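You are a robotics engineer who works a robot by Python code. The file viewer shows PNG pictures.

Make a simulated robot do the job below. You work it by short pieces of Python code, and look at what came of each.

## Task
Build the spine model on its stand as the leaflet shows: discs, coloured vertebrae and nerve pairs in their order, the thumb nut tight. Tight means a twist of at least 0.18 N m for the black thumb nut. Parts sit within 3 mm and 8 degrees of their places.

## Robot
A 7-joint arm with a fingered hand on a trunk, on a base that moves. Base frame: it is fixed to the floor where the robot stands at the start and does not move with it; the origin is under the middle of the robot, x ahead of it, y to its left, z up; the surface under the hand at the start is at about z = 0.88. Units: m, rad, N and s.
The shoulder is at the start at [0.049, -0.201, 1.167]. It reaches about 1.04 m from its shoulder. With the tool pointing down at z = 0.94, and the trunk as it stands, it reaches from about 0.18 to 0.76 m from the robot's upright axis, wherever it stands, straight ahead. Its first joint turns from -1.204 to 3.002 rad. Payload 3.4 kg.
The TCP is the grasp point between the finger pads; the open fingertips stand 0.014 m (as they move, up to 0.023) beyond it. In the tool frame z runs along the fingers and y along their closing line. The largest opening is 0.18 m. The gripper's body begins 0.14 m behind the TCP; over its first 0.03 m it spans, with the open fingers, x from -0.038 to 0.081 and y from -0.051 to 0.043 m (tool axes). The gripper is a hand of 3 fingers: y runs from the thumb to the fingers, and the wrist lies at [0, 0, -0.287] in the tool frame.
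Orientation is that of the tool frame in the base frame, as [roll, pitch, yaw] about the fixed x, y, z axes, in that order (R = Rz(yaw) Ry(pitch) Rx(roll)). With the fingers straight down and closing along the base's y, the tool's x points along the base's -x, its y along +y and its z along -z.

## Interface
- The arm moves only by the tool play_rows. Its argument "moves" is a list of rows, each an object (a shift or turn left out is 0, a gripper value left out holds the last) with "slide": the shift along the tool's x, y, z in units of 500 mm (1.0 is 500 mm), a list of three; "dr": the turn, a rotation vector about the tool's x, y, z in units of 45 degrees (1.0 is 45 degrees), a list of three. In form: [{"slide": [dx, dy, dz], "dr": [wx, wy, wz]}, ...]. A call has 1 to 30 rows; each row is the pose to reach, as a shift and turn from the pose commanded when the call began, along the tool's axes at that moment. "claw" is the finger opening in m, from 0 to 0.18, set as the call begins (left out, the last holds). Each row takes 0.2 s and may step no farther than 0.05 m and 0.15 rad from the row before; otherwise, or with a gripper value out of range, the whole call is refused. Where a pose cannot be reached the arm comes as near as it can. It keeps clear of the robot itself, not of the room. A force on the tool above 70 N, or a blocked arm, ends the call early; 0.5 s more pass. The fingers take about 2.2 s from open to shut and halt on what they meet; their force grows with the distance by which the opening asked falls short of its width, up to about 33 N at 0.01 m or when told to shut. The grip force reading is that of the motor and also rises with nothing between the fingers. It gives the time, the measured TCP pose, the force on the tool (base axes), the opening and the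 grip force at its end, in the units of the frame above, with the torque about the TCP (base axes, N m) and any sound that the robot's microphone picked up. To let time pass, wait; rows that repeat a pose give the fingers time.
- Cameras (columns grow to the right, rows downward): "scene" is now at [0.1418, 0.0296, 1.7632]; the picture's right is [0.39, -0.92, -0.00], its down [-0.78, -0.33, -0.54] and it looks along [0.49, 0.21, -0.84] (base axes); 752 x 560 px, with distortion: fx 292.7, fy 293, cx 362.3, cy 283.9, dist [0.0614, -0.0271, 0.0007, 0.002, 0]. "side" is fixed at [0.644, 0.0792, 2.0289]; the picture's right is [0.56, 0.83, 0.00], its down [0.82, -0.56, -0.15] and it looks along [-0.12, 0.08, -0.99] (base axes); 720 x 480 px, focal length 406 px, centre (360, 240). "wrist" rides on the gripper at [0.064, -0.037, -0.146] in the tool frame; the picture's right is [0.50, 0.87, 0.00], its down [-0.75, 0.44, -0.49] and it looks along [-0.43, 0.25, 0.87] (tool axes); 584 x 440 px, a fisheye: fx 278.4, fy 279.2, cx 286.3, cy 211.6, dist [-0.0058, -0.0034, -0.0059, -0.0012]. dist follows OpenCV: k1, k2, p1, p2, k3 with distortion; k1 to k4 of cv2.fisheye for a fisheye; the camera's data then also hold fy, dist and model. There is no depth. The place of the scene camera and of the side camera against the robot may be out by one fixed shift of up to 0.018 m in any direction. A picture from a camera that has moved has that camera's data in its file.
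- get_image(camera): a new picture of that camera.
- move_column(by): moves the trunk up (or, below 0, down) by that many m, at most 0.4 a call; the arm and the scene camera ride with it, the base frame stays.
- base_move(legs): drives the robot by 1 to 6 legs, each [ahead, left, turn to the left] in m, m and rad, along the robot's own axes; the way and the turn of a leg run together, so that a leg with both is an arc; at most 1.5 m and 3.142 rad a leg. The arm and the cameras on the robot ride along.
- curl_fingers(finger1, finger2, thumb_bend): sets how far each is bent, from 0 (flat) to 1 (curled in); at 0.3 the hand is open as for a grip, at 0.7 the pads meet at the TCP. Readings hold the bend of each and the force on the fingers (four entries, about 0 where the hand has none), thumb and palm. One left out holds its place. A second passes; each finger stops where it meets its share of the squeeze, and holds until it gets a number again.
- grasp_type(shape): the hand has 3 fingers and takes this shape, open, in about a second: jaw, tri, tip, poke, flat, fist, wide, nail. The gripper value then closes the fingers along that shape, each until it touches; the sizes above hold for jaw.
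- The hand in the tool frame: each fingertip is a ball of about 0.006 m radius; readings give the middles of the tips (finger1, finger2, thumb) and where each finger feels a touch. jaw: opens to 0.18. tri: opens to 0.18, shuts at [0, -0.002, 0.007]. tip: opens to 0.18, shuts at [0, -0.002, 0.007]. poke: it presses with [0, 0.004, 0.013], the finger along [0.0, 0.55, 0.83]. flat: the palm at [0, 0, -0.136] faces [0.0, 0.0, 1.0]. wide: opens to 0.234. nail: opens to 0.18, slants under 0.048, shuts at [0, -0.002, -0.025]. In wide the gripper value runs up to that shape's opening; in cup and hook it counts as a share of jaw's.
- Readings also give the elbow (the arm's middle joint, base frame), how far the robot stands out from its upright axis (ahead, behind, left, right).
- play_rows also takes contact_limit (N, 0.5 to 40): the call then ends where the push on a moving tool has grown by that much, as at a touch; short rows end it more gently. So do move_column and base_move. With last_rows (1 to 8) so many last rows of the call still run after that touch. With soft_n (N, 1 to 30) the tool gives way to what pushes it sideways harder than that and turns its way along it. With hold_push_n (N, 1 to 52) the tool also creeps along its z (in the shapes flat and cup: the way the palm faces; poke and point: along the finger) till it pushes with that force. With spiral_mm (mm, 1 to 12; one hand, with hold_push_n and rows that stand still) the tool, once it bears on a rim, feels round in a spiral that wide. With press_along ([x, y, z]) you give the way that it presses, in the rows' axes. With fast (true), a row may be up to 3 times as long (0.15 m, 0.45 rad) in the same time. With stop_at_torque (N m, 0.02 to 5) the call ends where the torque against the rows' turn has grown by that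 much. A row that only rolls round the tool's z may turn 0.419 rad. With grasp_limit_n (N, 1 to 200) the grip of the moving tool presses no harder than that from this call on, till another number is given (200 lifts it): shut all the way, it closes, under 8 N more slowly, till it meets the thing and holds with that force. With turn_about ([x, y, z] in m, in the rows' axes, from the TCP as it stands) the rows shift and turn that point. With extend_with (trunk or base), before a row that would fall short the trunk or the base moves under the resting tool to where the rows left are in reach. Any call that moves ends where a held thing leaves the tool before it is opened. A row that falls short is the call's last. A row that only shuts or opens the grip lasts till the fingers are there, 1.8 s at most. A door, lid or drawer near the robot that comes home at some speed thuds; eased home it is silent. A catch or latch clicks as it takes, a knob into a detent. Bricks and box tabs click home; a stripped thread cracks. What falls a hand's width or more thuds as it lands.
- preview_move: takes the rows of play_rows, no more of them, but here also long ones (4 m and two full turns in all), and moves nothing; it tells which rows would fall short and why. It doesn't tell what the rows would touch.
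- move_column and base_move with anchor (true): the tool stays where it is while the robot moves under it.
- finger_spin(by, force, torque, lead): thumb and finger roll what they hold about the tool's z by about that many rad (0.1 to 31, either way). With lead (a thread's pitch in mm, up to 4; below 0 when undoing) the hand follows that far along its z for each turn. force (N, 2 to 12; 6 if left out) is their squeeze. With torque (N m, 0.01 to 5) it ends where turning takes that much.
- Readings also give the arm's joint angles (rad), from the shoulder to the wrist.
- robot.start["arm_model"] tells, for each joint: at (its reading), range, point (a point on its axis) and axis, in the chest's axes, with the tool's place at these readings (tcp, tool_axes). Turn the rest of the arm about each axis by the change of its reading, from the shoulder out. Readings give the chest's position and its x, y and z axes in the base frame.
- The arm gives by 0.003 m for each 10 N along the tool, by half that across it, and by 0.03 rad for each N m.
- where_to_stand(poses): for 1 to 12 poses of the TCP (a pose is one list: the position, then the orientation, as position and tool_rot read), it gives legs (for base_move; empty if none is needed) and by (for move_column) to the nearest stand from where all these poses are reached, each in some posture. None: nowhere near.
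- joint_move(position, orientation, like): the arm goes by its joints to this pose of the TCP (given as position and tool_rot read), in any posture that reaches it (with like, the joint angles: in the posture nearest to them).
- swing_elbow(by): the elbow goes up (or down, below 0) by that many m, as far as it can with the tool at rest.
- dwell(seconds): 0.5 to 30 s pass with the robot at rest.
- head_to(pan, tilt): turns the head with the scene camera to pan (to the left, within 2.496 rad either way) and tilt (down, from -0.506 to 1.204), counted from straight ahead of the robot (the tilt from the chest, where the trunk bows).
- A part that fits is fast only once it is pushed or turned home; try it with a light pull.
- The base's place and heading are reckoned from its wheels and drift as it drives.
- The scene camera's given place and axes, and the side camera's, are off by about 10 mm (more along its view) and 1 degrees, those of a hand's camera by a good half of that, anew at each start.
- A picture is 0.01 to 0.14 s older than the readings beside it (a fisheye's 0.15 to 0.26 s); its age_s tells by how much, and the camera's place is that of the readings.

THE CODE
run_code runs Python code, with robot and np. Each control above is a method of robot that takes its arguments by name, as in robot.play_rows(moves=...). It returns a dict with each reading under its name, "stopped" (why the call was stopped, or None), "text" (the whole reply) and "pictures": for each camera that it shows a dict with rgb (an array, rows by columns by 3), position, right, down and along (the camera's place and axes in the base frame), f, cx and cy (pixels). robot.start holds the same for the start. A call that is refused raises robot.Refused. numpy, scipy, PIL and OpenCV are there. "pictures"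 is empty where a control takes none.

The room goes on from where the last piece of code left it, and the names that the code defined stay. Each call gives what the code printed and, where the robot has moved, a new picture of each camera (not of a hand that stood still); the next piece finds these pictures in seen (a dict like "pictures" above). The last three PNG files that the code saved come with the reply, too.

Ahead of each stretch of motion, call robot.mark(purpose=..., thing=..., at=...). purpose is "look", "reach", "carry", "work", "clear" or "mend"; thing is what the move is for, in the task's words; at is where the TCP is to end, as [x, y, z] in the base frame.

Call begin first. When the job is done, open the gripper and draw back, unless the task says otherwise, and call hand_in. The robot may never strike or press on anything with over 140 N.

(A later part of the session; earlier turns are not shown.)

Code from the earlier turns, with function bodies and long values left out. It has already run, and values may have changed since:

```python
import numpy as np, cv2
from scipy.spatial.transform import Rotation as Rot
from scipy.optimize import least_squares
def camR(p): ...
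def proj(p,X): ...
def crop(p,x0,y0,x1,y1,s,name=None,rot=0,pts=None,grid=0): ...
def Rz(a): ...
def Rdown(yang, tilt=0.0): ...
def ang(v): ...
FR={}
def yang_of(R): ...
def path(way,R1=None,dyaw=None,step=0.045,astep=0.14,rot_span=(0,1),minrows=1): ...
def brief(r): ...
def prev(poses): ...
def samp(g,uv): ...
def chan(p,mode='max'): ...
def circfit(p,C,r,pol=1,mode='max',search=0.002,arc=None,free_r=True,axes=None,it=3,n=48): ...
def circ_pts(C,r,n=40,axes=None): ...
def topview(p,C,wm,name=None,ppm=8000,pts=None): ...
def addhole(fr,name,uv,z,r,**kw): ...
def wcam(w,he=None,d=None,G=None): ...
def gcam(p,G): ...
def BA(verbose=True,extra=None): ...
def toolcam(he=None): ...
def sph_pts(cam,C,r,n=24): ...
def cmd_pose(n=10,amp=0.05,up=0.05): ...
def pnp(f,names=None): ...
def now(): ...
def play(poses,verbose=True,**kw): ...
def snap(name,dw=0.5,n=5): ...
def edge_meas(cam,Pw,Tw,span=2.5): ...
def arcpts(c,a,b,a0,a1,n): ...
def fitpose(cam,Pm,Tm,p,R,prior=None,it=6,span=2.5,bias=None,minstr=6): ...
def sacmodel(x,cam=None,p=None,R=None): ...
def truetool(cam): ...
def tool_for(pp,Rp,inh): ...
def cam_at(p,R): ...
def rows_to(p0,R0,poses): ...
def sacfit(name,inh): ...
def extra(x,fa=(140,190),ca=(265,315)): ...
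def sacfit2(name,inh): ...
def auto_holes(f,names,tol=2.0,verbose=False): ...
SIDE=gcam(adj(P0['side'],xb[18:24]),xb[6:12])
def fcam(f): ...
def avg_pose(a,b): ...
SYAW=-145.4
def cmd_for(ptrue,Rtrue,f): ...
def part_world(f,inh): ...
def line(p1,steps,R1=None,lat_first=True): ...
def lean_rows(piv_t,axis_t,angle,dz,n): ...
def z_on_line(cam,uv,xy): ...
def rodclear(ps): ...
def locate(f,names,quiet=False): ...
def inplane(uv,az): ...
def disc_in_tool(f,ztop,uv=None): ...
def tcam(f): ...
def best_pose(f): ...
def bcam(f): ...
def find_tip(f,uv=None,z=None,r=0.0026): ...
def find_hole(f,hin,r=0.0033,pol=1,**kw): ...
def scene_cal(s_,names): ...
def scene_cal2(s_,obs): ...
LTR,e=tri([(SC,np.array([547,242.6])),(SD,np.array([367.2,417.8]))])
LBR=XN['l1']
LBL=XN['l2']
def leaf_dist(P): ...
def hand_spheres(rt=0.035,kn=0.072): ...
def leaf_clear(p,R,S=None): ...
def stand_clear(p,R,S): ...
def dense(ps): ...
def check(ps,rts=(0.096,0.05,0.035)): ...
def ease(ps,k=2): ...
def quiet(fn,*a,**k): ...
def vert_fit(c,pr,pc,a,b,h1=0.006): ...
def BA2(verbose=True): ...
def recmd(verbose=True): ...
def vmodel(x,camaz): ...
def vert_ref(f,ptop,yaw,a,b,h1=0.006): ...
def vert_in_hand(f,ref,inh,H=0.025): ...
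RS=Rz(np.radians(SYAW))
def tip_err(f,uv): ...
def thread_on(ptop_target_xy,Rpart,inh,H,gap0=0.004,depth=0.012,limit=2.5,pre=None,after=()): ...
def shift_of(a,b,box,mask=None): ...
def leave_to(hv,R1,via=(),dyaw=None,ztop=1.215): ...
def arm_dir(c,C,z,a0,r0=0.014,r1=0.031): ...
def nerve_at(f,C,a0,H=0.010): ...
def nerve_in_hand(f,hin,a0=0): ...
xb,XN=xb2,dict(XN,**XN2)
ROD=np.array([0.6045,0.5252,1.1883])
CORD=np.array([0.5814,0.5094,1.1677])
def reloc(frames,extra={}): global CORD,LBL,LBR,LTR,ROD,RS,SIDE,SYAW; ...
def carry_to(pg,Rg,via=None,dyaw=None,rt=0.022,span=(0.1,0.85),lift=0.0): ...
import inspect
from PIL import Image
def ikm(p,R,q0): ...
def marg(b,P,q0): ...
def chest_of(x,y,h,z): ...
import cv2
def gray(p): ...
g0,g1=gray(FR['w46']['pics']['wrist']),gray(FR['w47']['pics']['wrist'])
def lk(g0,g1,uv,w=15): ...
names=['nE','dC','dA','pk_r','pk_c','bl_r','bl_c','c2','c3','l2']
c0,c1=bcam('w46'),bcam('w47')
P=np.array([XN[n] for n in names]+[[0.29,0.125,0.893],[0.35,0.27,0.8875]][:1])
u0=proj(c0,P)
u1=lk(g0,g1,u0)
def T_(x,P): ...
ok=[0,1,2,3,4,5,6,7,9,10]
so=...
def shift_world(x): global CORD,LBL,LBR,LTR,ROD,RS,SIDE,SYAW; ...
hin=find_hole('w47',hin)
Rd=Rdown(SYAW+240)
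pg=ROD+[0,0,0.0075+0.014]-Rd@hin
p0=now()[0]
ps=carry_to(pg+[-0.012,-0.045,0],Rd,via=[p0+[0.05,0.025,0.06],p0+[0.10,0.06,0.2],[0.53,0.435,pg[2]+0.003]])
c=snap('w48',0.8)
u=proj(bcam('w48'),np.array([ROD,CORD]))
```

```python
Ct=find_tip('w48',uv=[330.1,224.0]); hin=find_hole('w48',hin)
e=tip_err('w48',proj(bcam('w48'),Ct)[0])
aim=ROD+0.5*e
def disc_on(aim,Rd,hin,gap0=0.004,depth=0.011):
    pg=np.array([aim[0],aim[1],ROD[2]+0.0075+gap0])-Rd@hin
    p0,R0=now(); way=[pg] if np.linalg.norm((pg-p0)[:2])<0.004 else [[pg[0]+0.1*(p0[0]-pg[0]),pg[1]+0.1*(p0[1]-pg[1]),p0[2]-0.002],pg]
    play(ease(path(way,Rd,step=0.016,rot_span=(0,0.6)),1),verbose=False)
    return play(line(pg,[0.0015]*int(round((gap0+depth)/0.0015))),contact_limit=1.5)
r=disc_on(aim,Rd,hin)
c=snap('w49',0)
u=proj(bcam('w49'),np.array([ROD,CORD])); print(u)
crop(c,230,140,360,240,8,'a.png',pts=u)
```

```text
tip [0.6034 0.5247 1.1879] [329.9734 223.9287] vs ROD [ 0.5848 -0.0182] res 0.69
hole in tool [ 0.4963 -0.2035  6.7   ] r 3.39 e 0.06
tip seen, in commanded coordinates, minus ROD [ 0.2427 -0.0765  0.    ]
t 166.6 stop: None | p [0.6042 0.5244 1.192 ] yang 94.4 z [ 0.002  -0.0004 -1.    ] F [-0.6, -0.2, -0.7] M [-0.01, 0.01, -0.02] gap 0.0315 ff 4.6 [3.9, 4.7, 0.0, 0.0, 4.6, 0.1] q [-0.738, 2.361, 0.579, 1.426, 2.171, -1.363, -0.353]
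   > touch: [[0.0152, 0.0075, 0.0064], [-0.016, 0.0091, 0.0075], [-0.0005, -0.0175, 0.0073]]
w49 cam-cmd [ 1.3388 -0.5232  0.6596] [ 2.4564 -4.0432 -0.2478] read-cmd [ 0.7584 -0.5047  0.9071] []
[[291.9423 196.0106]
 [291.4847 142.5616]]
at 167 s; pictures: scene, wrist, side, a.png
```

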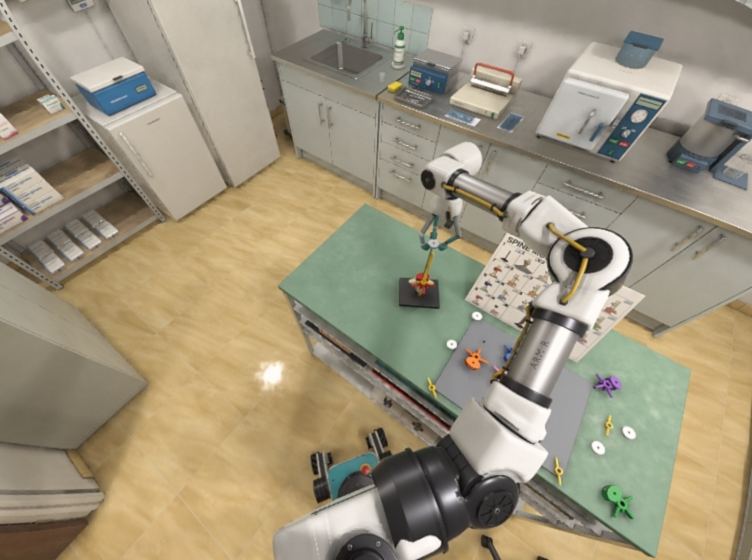

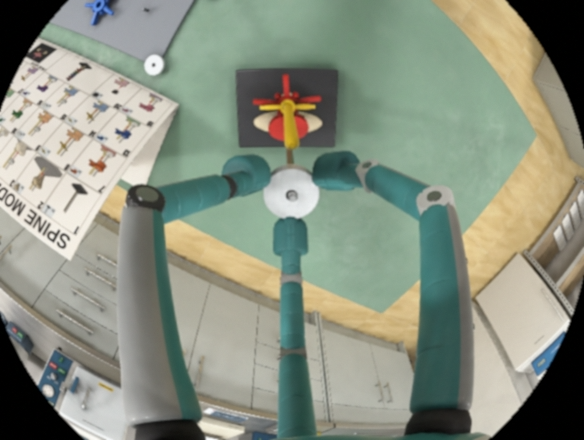

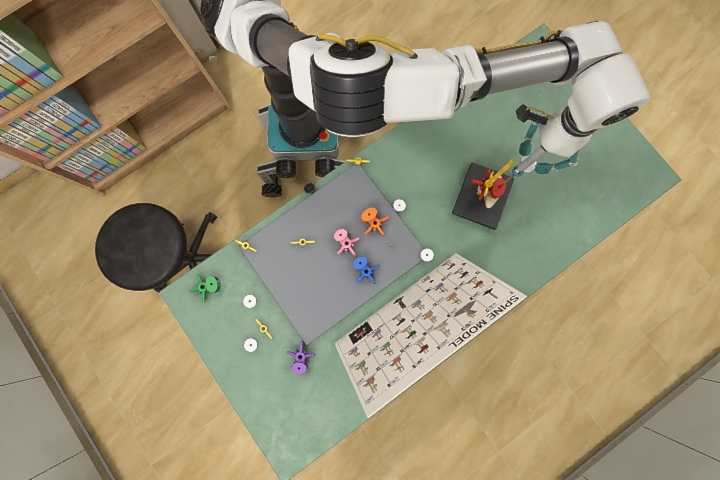

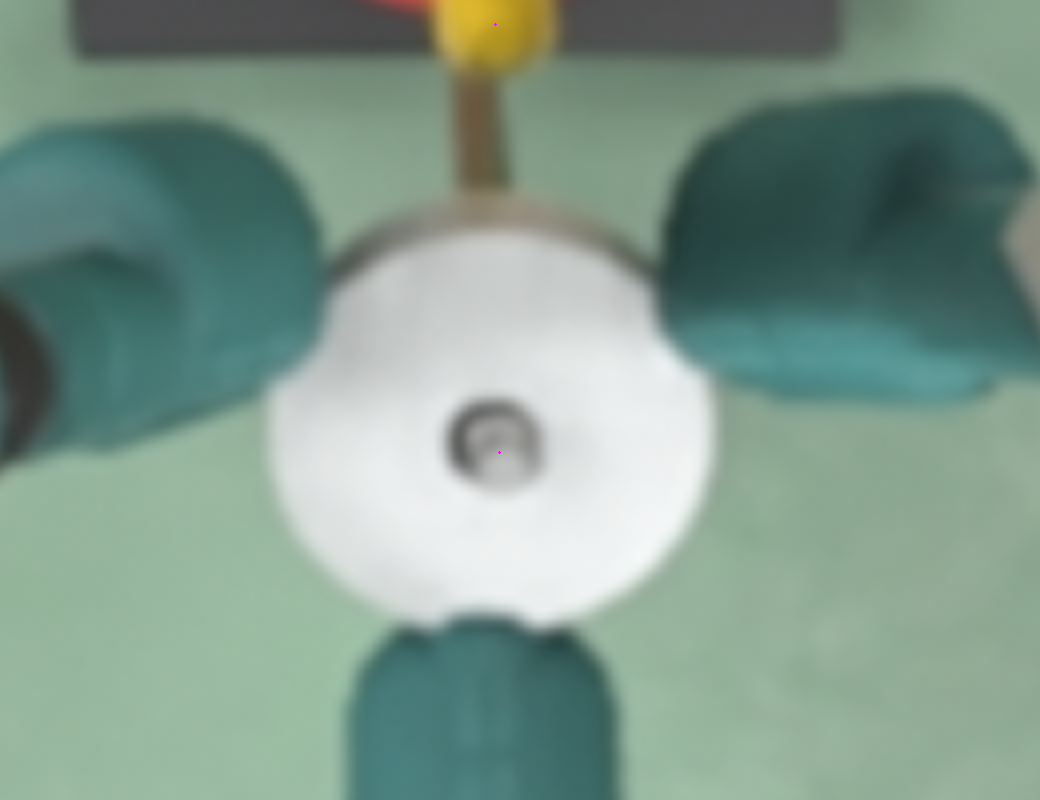

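```python
ANT=-RS[:,0]
def lower_to(z,xy=None,v=0.025,**kw):
    p0,R0=now(); D=p0[2]-z; n=max(3,int(np.ceil(D/v*1.45))); s=np.sin(np.pi*(np.arange(n)+0.6)/(n+0.1))**0.8; s*=D/s.sum()
    xy=p0[:2] if xy is None else np.array(xy)[:2]; f=np.cumsum(s)/D
    return play([(np.r_[p0[:2]+(xy-p0[:2])*ff,p0[2]-D*ff],R0) for ff in f],**kw)
robot.mark(purpose='carry',thing='disc',at=[float(now()[0][0]),float(now()[0][1]),1.058])
r=lower_to(1.058,now()[0]+ANT*0.0005)
c=snap('w50',0)
crop(c,230,100,360,240,7,'a.png')
```

```text
t 168.6 stop: None | p [0.6036 0.5251 1.0566] yang 94.4 z [ 0.002  -0.0004 -1.    ] F [-0.5, 1.6, 0.2] M [0.01, 0.02, 0.0] gap 0.0318 ff 4.8 [4.3, 4.9, 0.0, 0.1, 4.0, 0.1] q [-0.913, 2.339, 0.52, 1.508, 2.091, -1.108, -0.304]
   > touch: [[0.0145, 0.0077, 0.007], [-0.0163, 0.0091, 0.0073], [-0.0015, -0.0166, 0.0074]]
w50 cam-cmd [-0.0532 -1.2059 -1.5101] [ 0.5248 -2.7328 -0.5222] read-cmd [-0.2536 -0.0879 -1.4   ] []
at 169 s; pictures: scene, wrist, side, a.png
```

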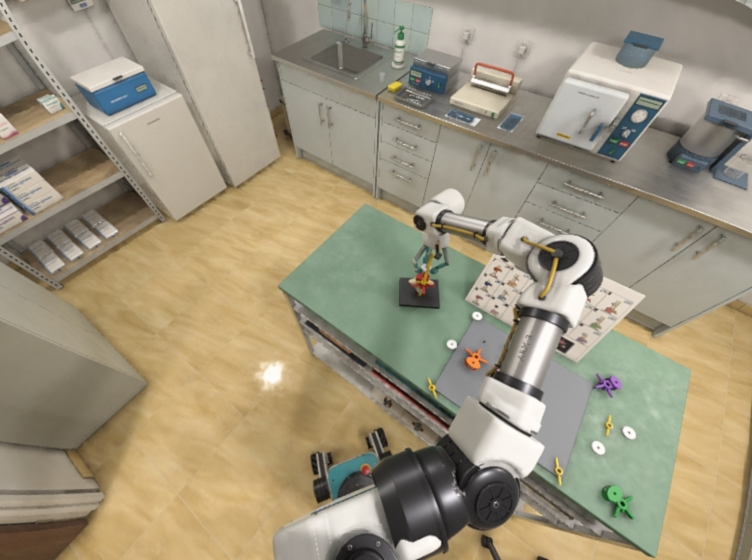

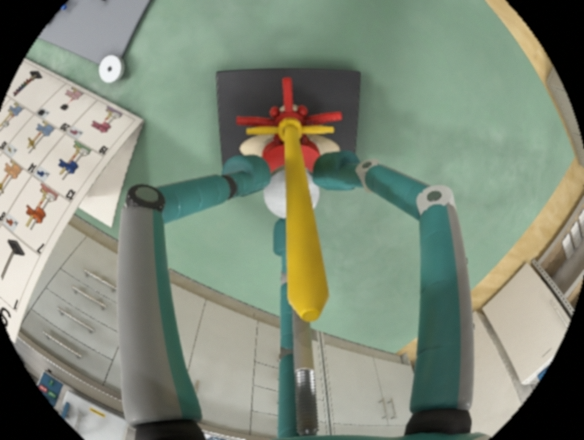

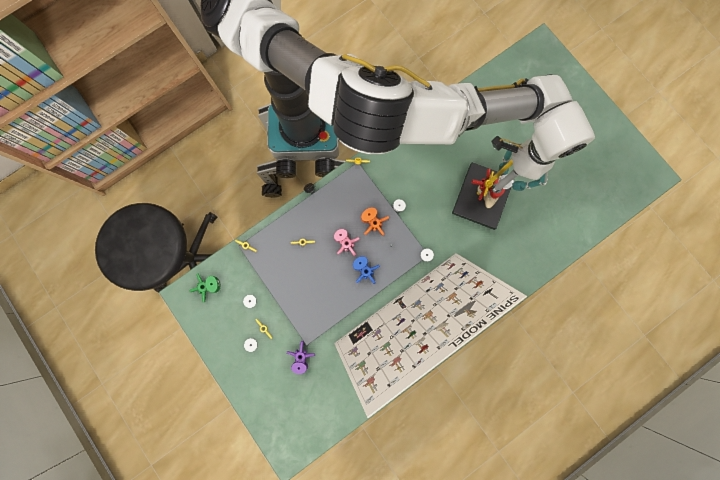

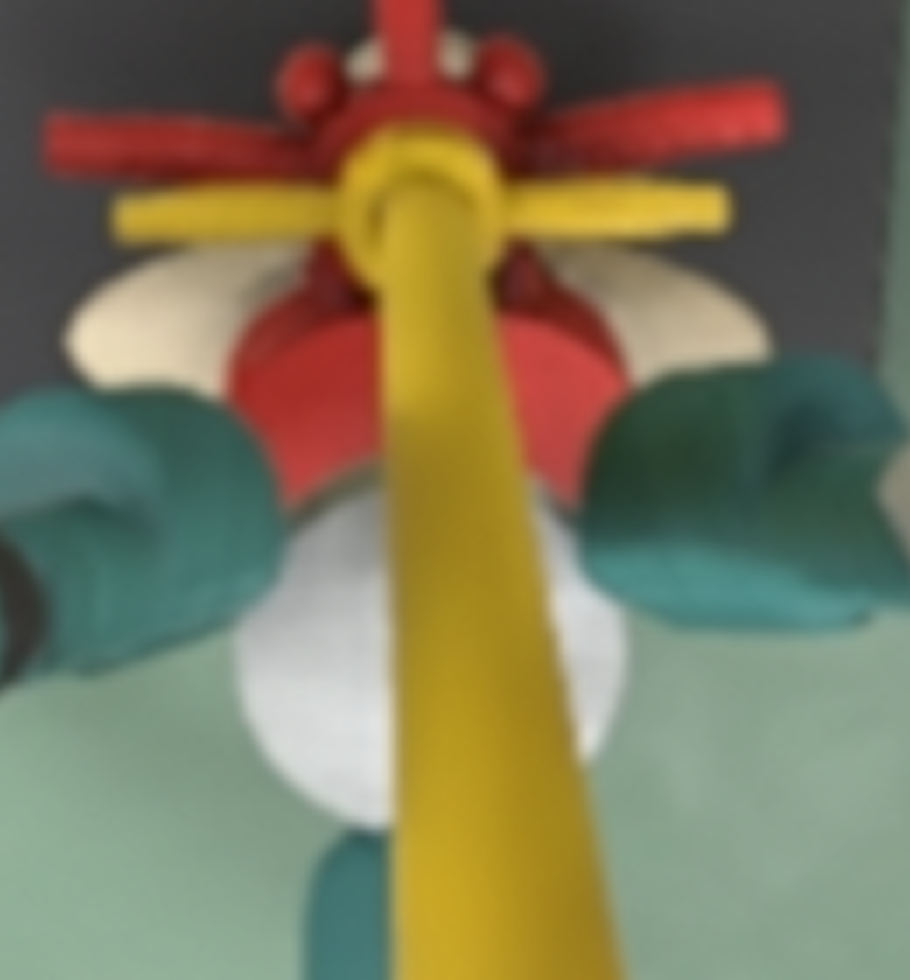

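```python
robot.mark(purpose='clear',thing='disc',at=list(map(float,now()[0])))
r=play([now()]*2,claw=0.062)
c=snap('w51',0)
th=np.radians(np.arange(0,360,15))
def ring(C,r): return np.array(C)+np.c_[r*np.cos(th),r*np.sin(th),0*th]
u=proj(bcam('w51'),np.r_[[ROD,CORD],ring([ROD[0],ROD[1],0.9985],0.0177)]); print(u[:2])
crop(c,240,100,345,190,10,'a.png',pts=u)
```

```text
t 170.1 stop: None | p [0.604  0.5247 1.0565] yang 94.4 z [ 0.002  -0.0004 -1.    ] F [-0.1, 0.3, -0.1] M [0.04, -0.03, 0.0] gap 0.0611 ff 0.0 [0.1, 0.0, 0.1, 0.1, 0.0, 0.0] q [-0.913, 2.339, 0.518, 1.508, 2.091, -1.108, -0.304]
   > mean force: [-0.22, 0.34, -0.19]
w51 cam-cmd [ 0.2849 -1.6071 -1.6944] [ 0.4809 -3.0177 -0.4365] read-cmd [ 0.1464 -0.4879 -1.5   ] ['mean force: [-0.22, 0.34, -0.19]']
[[306.0556 437.2363]
 [308.6367 315.2372]]
at 170 s; pictures: scene, wrist, side, a.png
```

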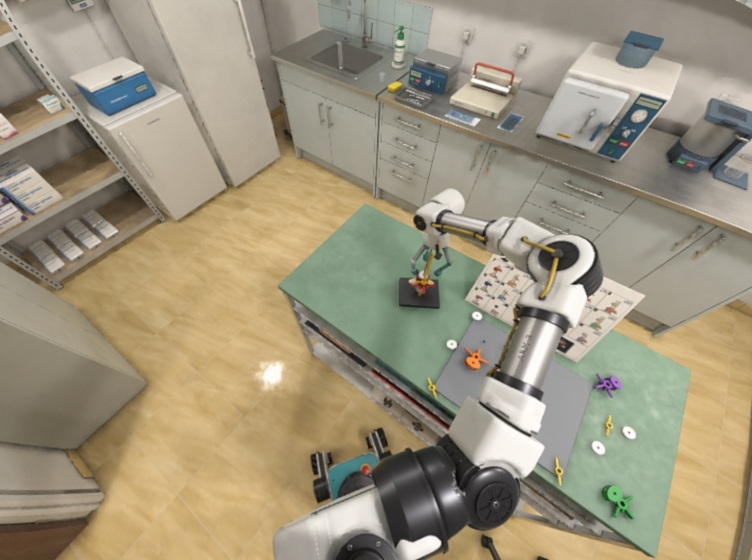

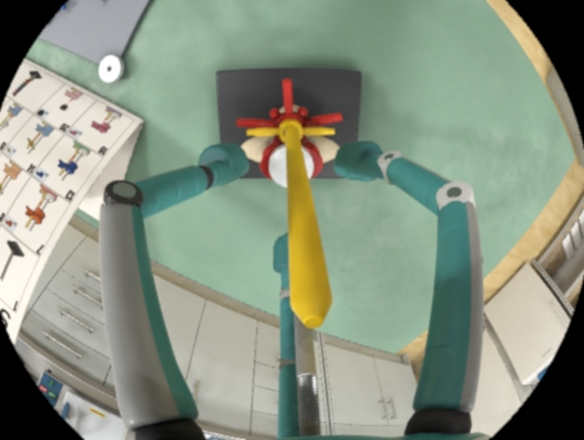

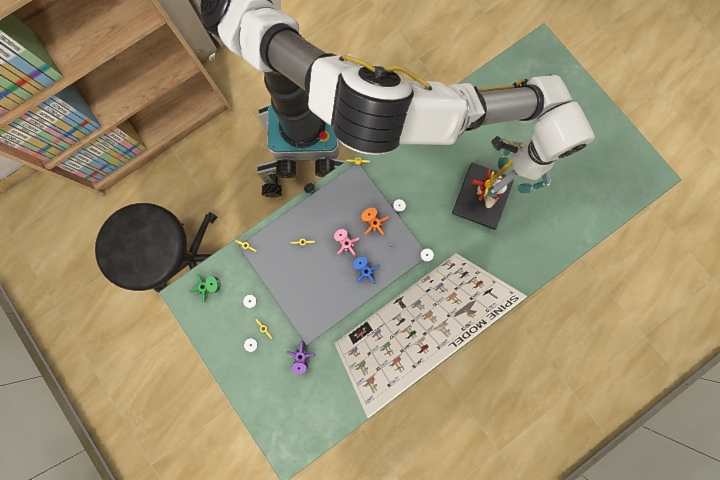

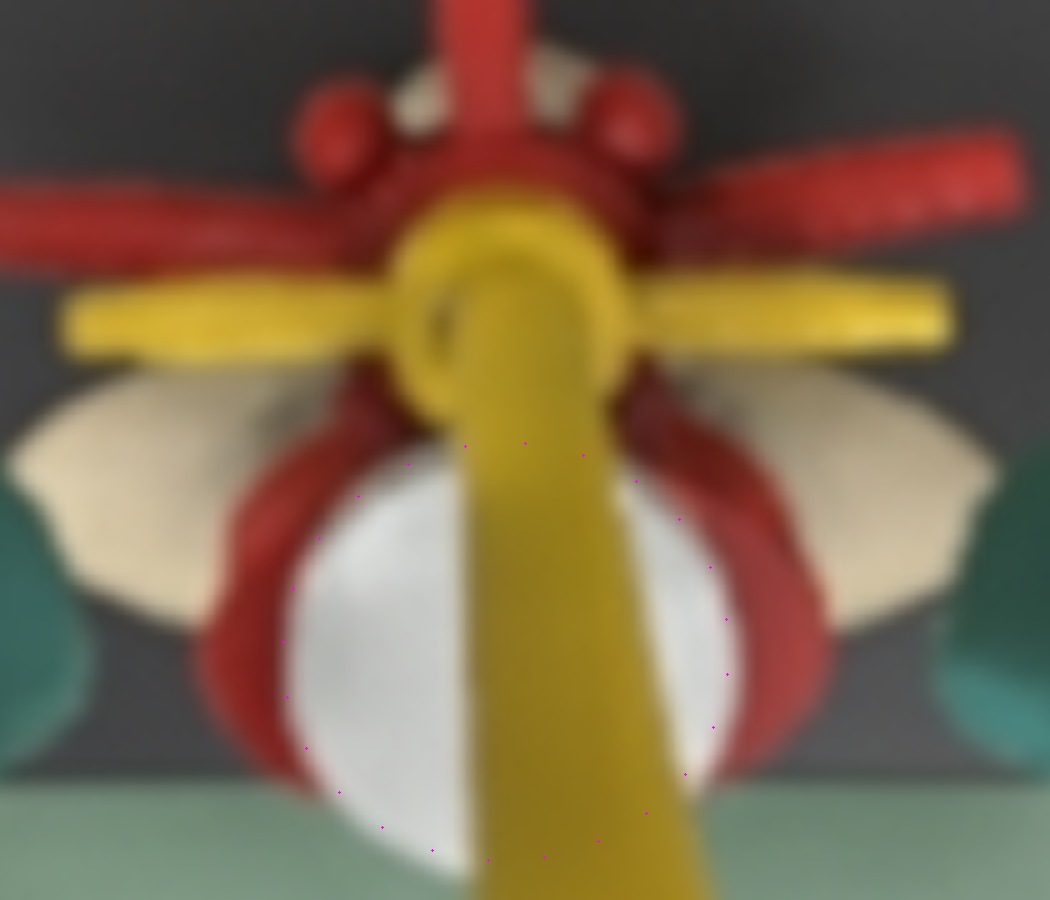

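```python
def disc_fit(f,C,arcs=None,r=0.0177,zs=0.002,show=None,minstr=10):
    c=bcam(f); C=np.array(C,float); x=np.zeros(5)
    az=np.radians(np.arange(0,360,6)); P0_=r*np.c_[np.cos(az),np.sin(az),0*az]; T0_=np.c_[-np.sin(az),np.cos(az),0*az]
    def m(x):
        R=Rot.from_rotvec(RS@[x[3],x[4],0]).as_matrix(); return C+RS@x[:3]+P0_@R.T,T0_@R.T
    rgb=c['rgb'].astype(float); wh=rgb.min(2)
    for k in range(6):
        P,T1=m(x); u=proj(c,P); t=proj(c,P+1e-4*T1)-u; t/=np.linalg.norm(t,axis=1)[:,None]; n=np.c_[t[:,1],-t[:,0]]; n*=np.sign(((u-u.mean(0))*n).sum(1))[:,None]
        s=np.linspace(-3,3,61); tg=[]; wt=[]
        for ui,ni in zip(u,n):
            y=samp(wh,ui+s[:,None]*ni); hi=y[:8].mean(); lo=y[-8:].mean(); g=-np.gradient(y,s); g=np.clip(g-0.4*g.max(),0,None)
            tg.append(ui+ni*(g*s).sum()/max(g.sum(),1e-6)); wt.append(float(hi>165 and hi-lo>30))
        tg=np.array(tg); wt=np.array(wt)
        so=least_squares(lambda y:np.r_[wt*((proj(c,m(y)[0])-tg)*n).sum(1)/0.15,y[2]/zs],x,loss='cauchy',x_scale=1e-3); x=so.x
    sd=np.sqrt(np.diag(np.linalg.inv(so.jac.T@so.jac)))
    print('disc post,lat,z',x[:3]*1e3,'tilt roll,pitch',np.degrees(x[3:]),'sd',sd[:3]*1e3,np.degrees(sd[3:]),'n',wt.sum(),'res %.2f'%np.median(np.abs(so.fun[:-1][wt>0])*0.15))
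    if show:
        u0=u.mean(0).astype(int); crop(c,u0[0]-45,u0[1]-45,u0[0]+45,u0[1]+40,10,show,pts=np.r_[proj(c,m(x)[0])[wt>0]])
    return x
disc_fit('w51',[ROD[0],ROD[1],0.9985],show='a.png');
```

```text
disc post,lat,z [ 0.6735 -0.2689  3.9756] tilt roll,pitch [-3.1303  5.4425] sd [0.1973 0.0534 0.5996] [1.0178 1.6289] n 39.0 res 0.09
at 170 s; pictures: a.png
```

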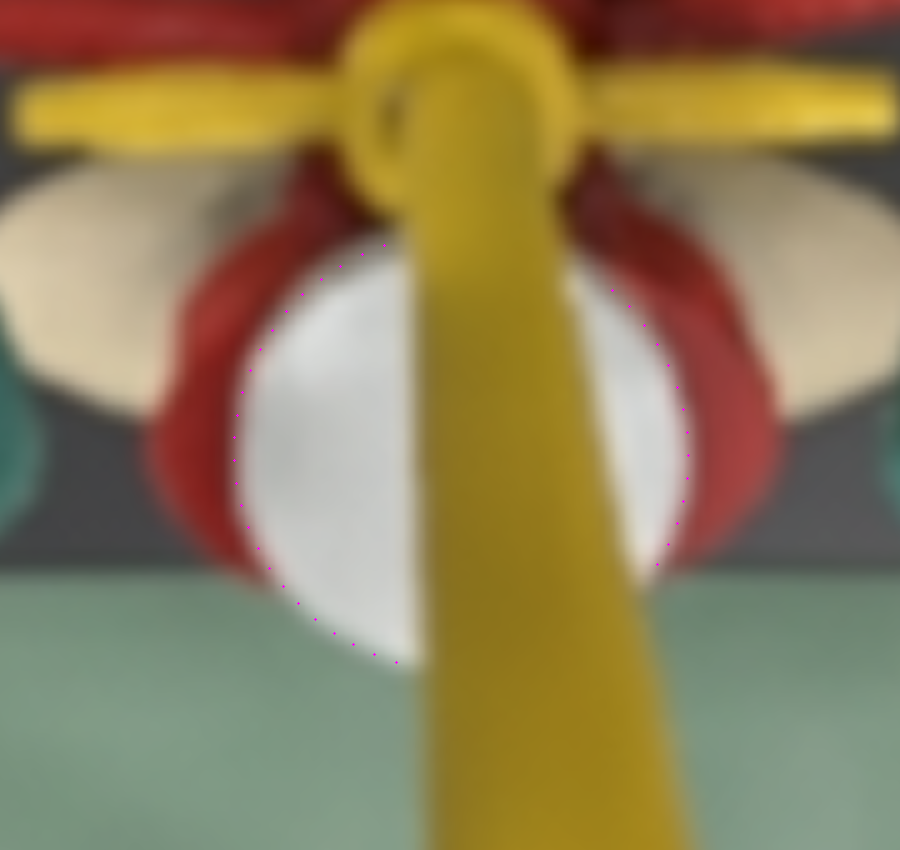

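```python
for f in ['w25','w29','w30','w31','w32']:
    try: print(f,end=' '); disc_fit(f,[0.6039,0.5262,0.9665],zs=0.02,show=f+'.png' if f in('w25','w29') else None)
    except Exception as e: print(e)
disc_fit('w51',[ROD[0],ROD[1],0.9985],zs=0.02)
disc_fit('w44',[0.3688,0.3426,0.8875],zs=0.02)
disc_fit('w43',[0.3688,0.3426,0.8875],zs=0.02)
disc_fit('w51',XN['dA'],zs=0.02);
```

```text
w25 disc post,lat,z [ 0.0066  1.3232 -0.3133] tilt roll,pitch [ 0.7296 -3.4595] sd [0.1919 0.269  0.9898] [1.5664 1.2045] n 53.0 res 0.11
w29 disc post,lat,z [-0.5999 -2.0958 -4.3277] tilt roll,pitch [30.7765 19.098 ] sd [1.0508 0.4143 3.0987] [1.54  1.858] n 31.0 res 0.64
w30 disc post,lat,z [ -2.4518   2.044  -14.9661] tilt roll,pitch [25.6251 11.2276] sd [0.8275 0.4046 3.0459] [3.3117 1.7911] n 31.0 res 0.03
w31 disc post,lat,z [ -8.1366   6.0173 -39.1352] tilt roll,pitch [46.9347  5.5026] sd [0.6201 0.1672 2.22  ] [0.8921 0.8769] n 48.0 res 0.22
w32 Singular matrix
disc post,lat,z [ 0.7011 -0.2634  4.0639] tilt roll,pitch [-3.1109  5.2344] sd [0.1934 0.0524 0.5855] [1.0007 1.5838] n 39.0 res 0.09
disc post,lat,z [-0.3622  0.9085 -0.9668] tilt roll,pitch [ 0.096  -0.5262] sd [0.1617 0.0594 0.4236] [0.4439 0.4577] n 60.0 res 0.06
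disc post,lat,z [-0.0952  0.5262 -1.5746] tilt roll,pitch [ 4.736  -2.2171] sd [0.1323 0.1142 1.4219] [3.9505 3.9083] n 60.0 res 0.03
disc post,lat,z [-1.2094  1.6066 -1.6564] tilt roll,pitch [ 2.5478 -0.5203] sd [0.0991 0.7291 1.0699] [0.6568 0.6552] n 60.0 res 0.08
at 170 s; pictures: w25.png, w29.png
```

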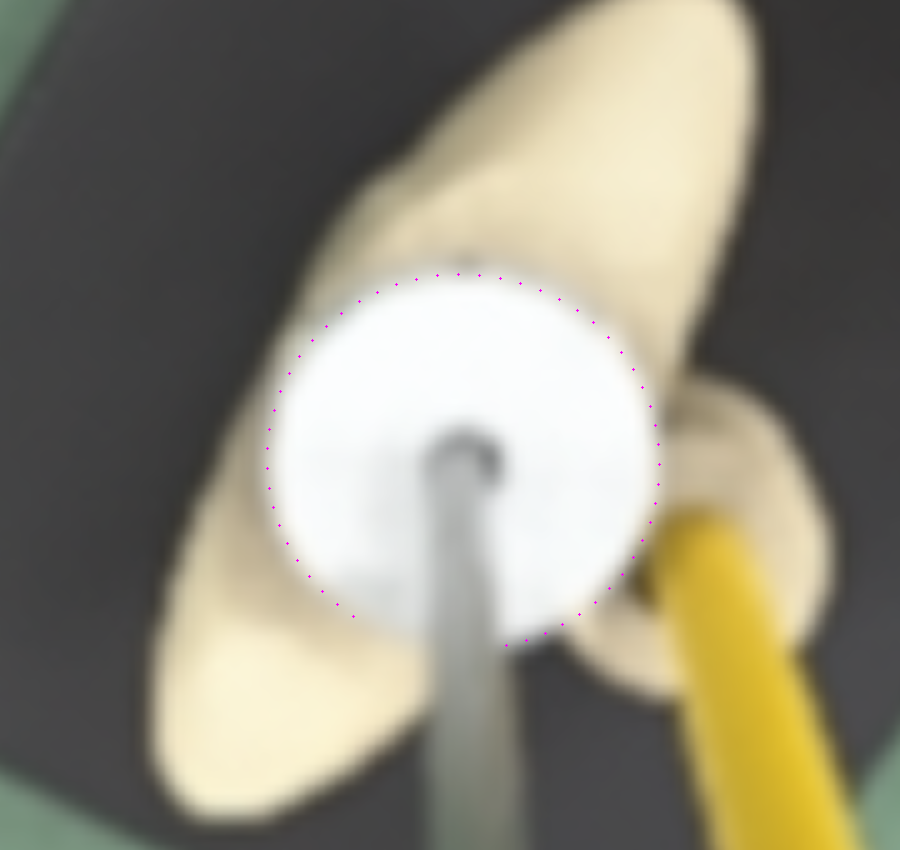

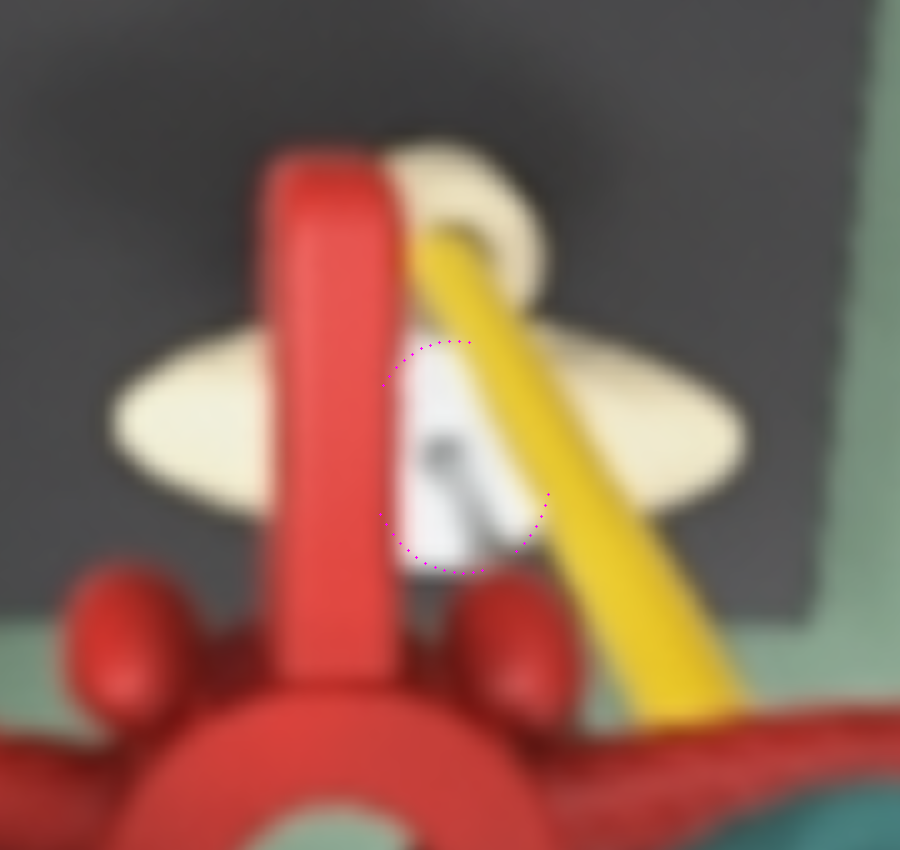

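```python
o=XN['or_r']; post=ang(XN['or_c']-o); print(o,post)
hv=np.array([o[0]+0.006,o[1]+0.012,1.0]); R1=Rdown(106)
ps=leave_to(hv,R1); t=prev(ps); print(len(ps),t.split('\n')[0]); check(ps,(0.04,))
print(proj(cam_at(hv,R1),np.array([[ROD[0],ROD[1],0.9985],o])))
assert 'every row' in t
robot.mark(purpose='reach',thing='orange vertebra',at=[float(o[0]),float(o[1]),0.91])
r=play(ps)
c=snap('w52',0.7)
u=proj(bcam('w52'),np.array([[ROD[0],ROD[1],0.9985],o,XN['or_c']])); print(u)
crop(c,int(u[0,0])-45,int(u[0,1])-50,int(u[0,0])+45,min(440,int(u[0,1])+25),12,'a.png',pts=proj(bcam('w52'),np.r_[ring([ROD[0],ROD[1],0.9985],0.0177)]))
crop(c,int(u[1,0])-60,int(u[1,1])-50,int(u[1,0])+60,int(u[1,1])+50,8,'b.png',pts=u)
```

```text
[0.4597 0.2158 0.912 ] 1.7631832159274123
17 every row is in reach
 r 0.04 stand 0.006 leaf 0.1863
[[364.2704 395.7481]
 [283.6899 141.0995]]
t 174.7 stop: None | p [0.4665 0.2273 1.0007] yang 105.9 z [-0.0027 -0.0014 -1.    ] F [0.4, -0.3, -0.1] M [0.0, 0.0, 0.0] gap 0.0611 ff 0.1 [0.0, 0.0, 0.0, 0.0, 0.0, 0.1] q [0.368, 2.075, -0.876, 2.41, 1.569, -0.923, -0.311]
w52 cam-cmd [1.4154 0.1262 0.4258] [ 0.7317  0.2585 -1.705 ] read-cmd [ 0.8066 -0.3754  0.7   ] ['mean force: [-0.15, -0.08, 0.31]']
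[[364.8196 395.3426]
 [284.1712 140.4337]
 [263.2487 159.6354]]
at 175 s; pictures: scene, wrist, side, a.png, b.png
```

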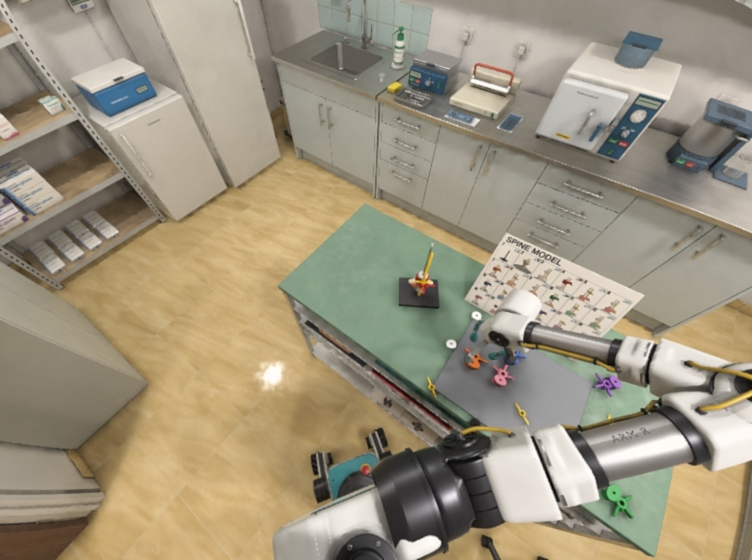

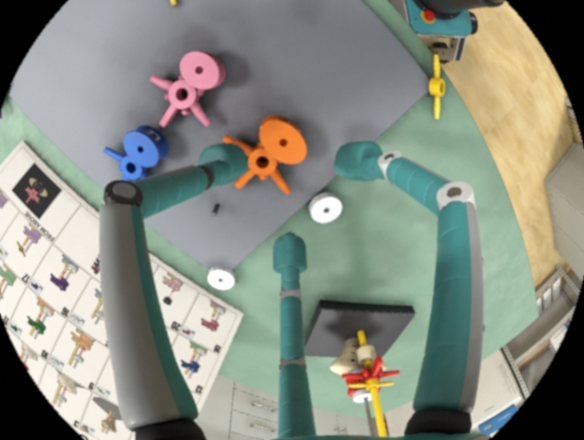

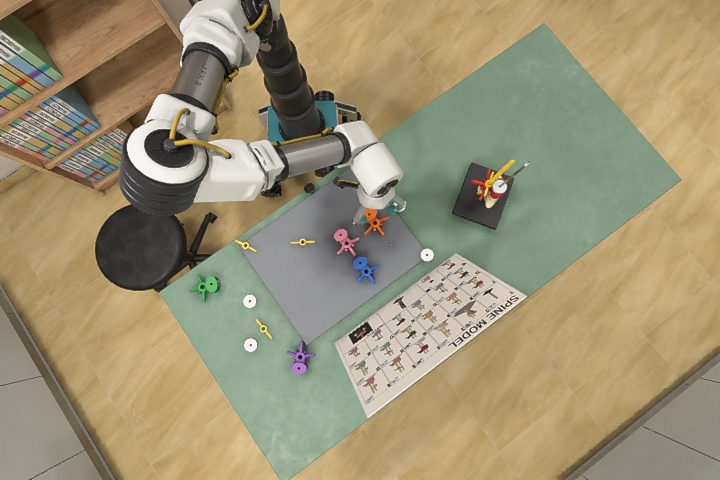

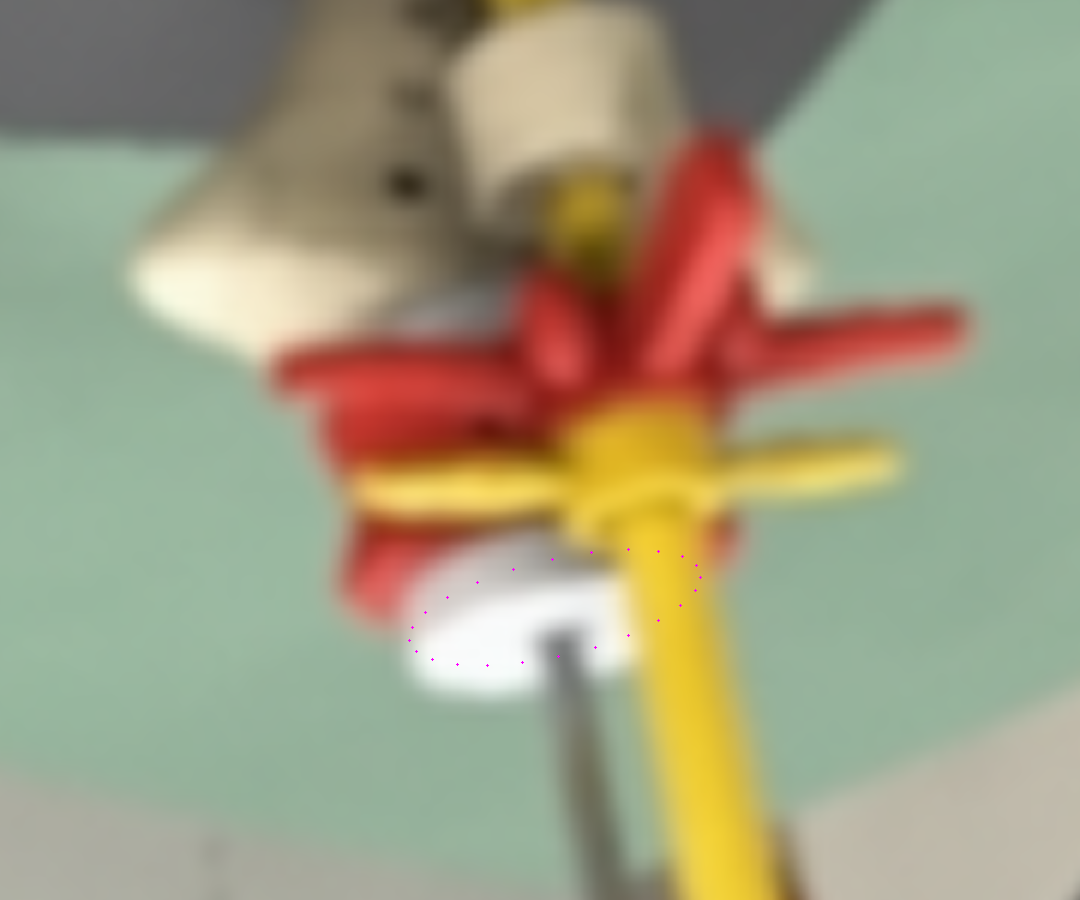

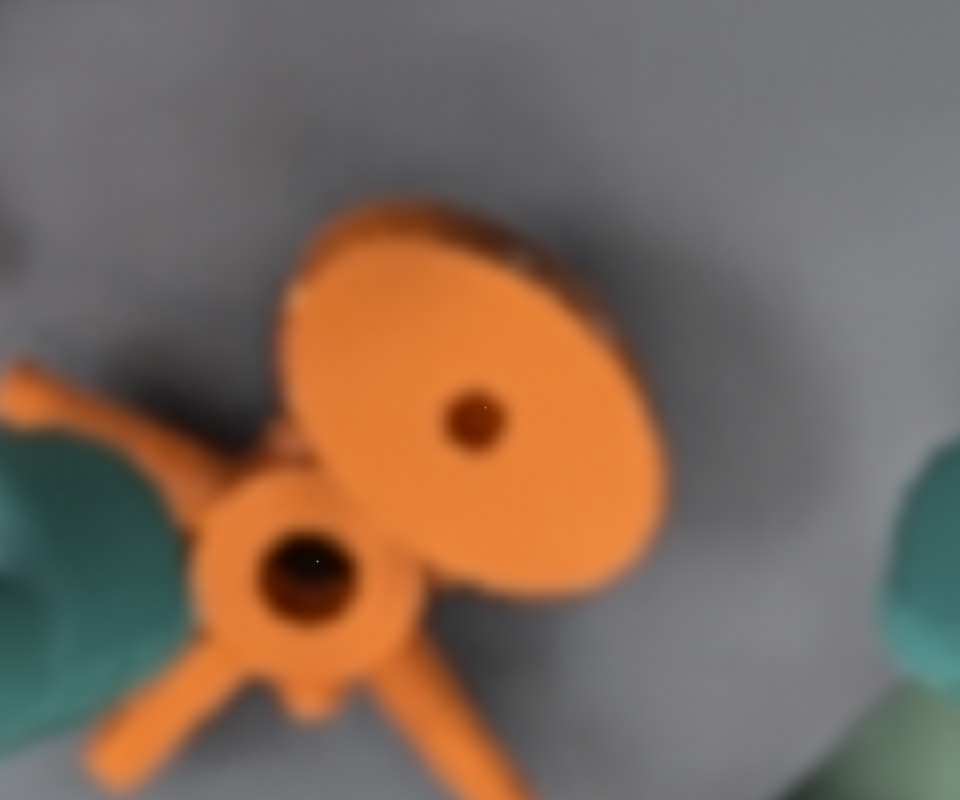

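```python
c=bcam('w52')
def ell(C,a,b,n=48):
    t=np.linspace(0,2*np.pi,n,endpoint=False); return np.array(C)+np.c_[a*np.cos(t),b*np.sin(t),0*t]@RS.T
def at(P,z): return [P[0],P[1],z]
from PIL import ImageDraw
def overlay(c,x0,y0,x1,y1,s,name,curves,duv=(0,0)):
    im=Image.fromarray(np.clip(c['rgb'],0,255).astype(np.uint8)).crop((x0,y0,x1,y1)).resize(((x1-x0)*s,(y1-y0)*s),Image.BICUBIC); d=ImageDraw.Draw(im)
    for P,col in curves:
        for u in (proj(c,np.array(P))+duv-[x0,y0]+0.5)*s: d.ellipse([u[0]-1.2,u[1]-1.2,u[0]+1.2,u[1]+1.2],fill=col)
    im.save(name)
cur=[(ell(at(ROD,0.991),0.0164,0.025),'cyan'),(ell(at(ROD,0.9985),0.0177,0.0177),'blue'),(ell(at(ROD,0.991),0.0177,0.0177),'black'),(ell(at(CORD,0.995),0.0095,0.0095,24),'magenta'),(ell(at(CORD,0.985),0.0095,0.0095,24),'magenta'),(ell(at(ROD,0.959),0.0177,0.0177),'lime'),(ell(at(ROD,0.9665),0.0177,0.0177),'lime')]
overlay(c,335,355,400,410,17,'a.png',cur)
overlay(c,295,290,425,410,9,'b.png',cur+[([XN[k] for k in('c1','c2','c3','c4','cordbase','rodbase')],'white'),([at(XN[k],0.88) for k in('c2','c3')],'white')])
```

```text
at 175 s; pictures: a.png, b.png
```

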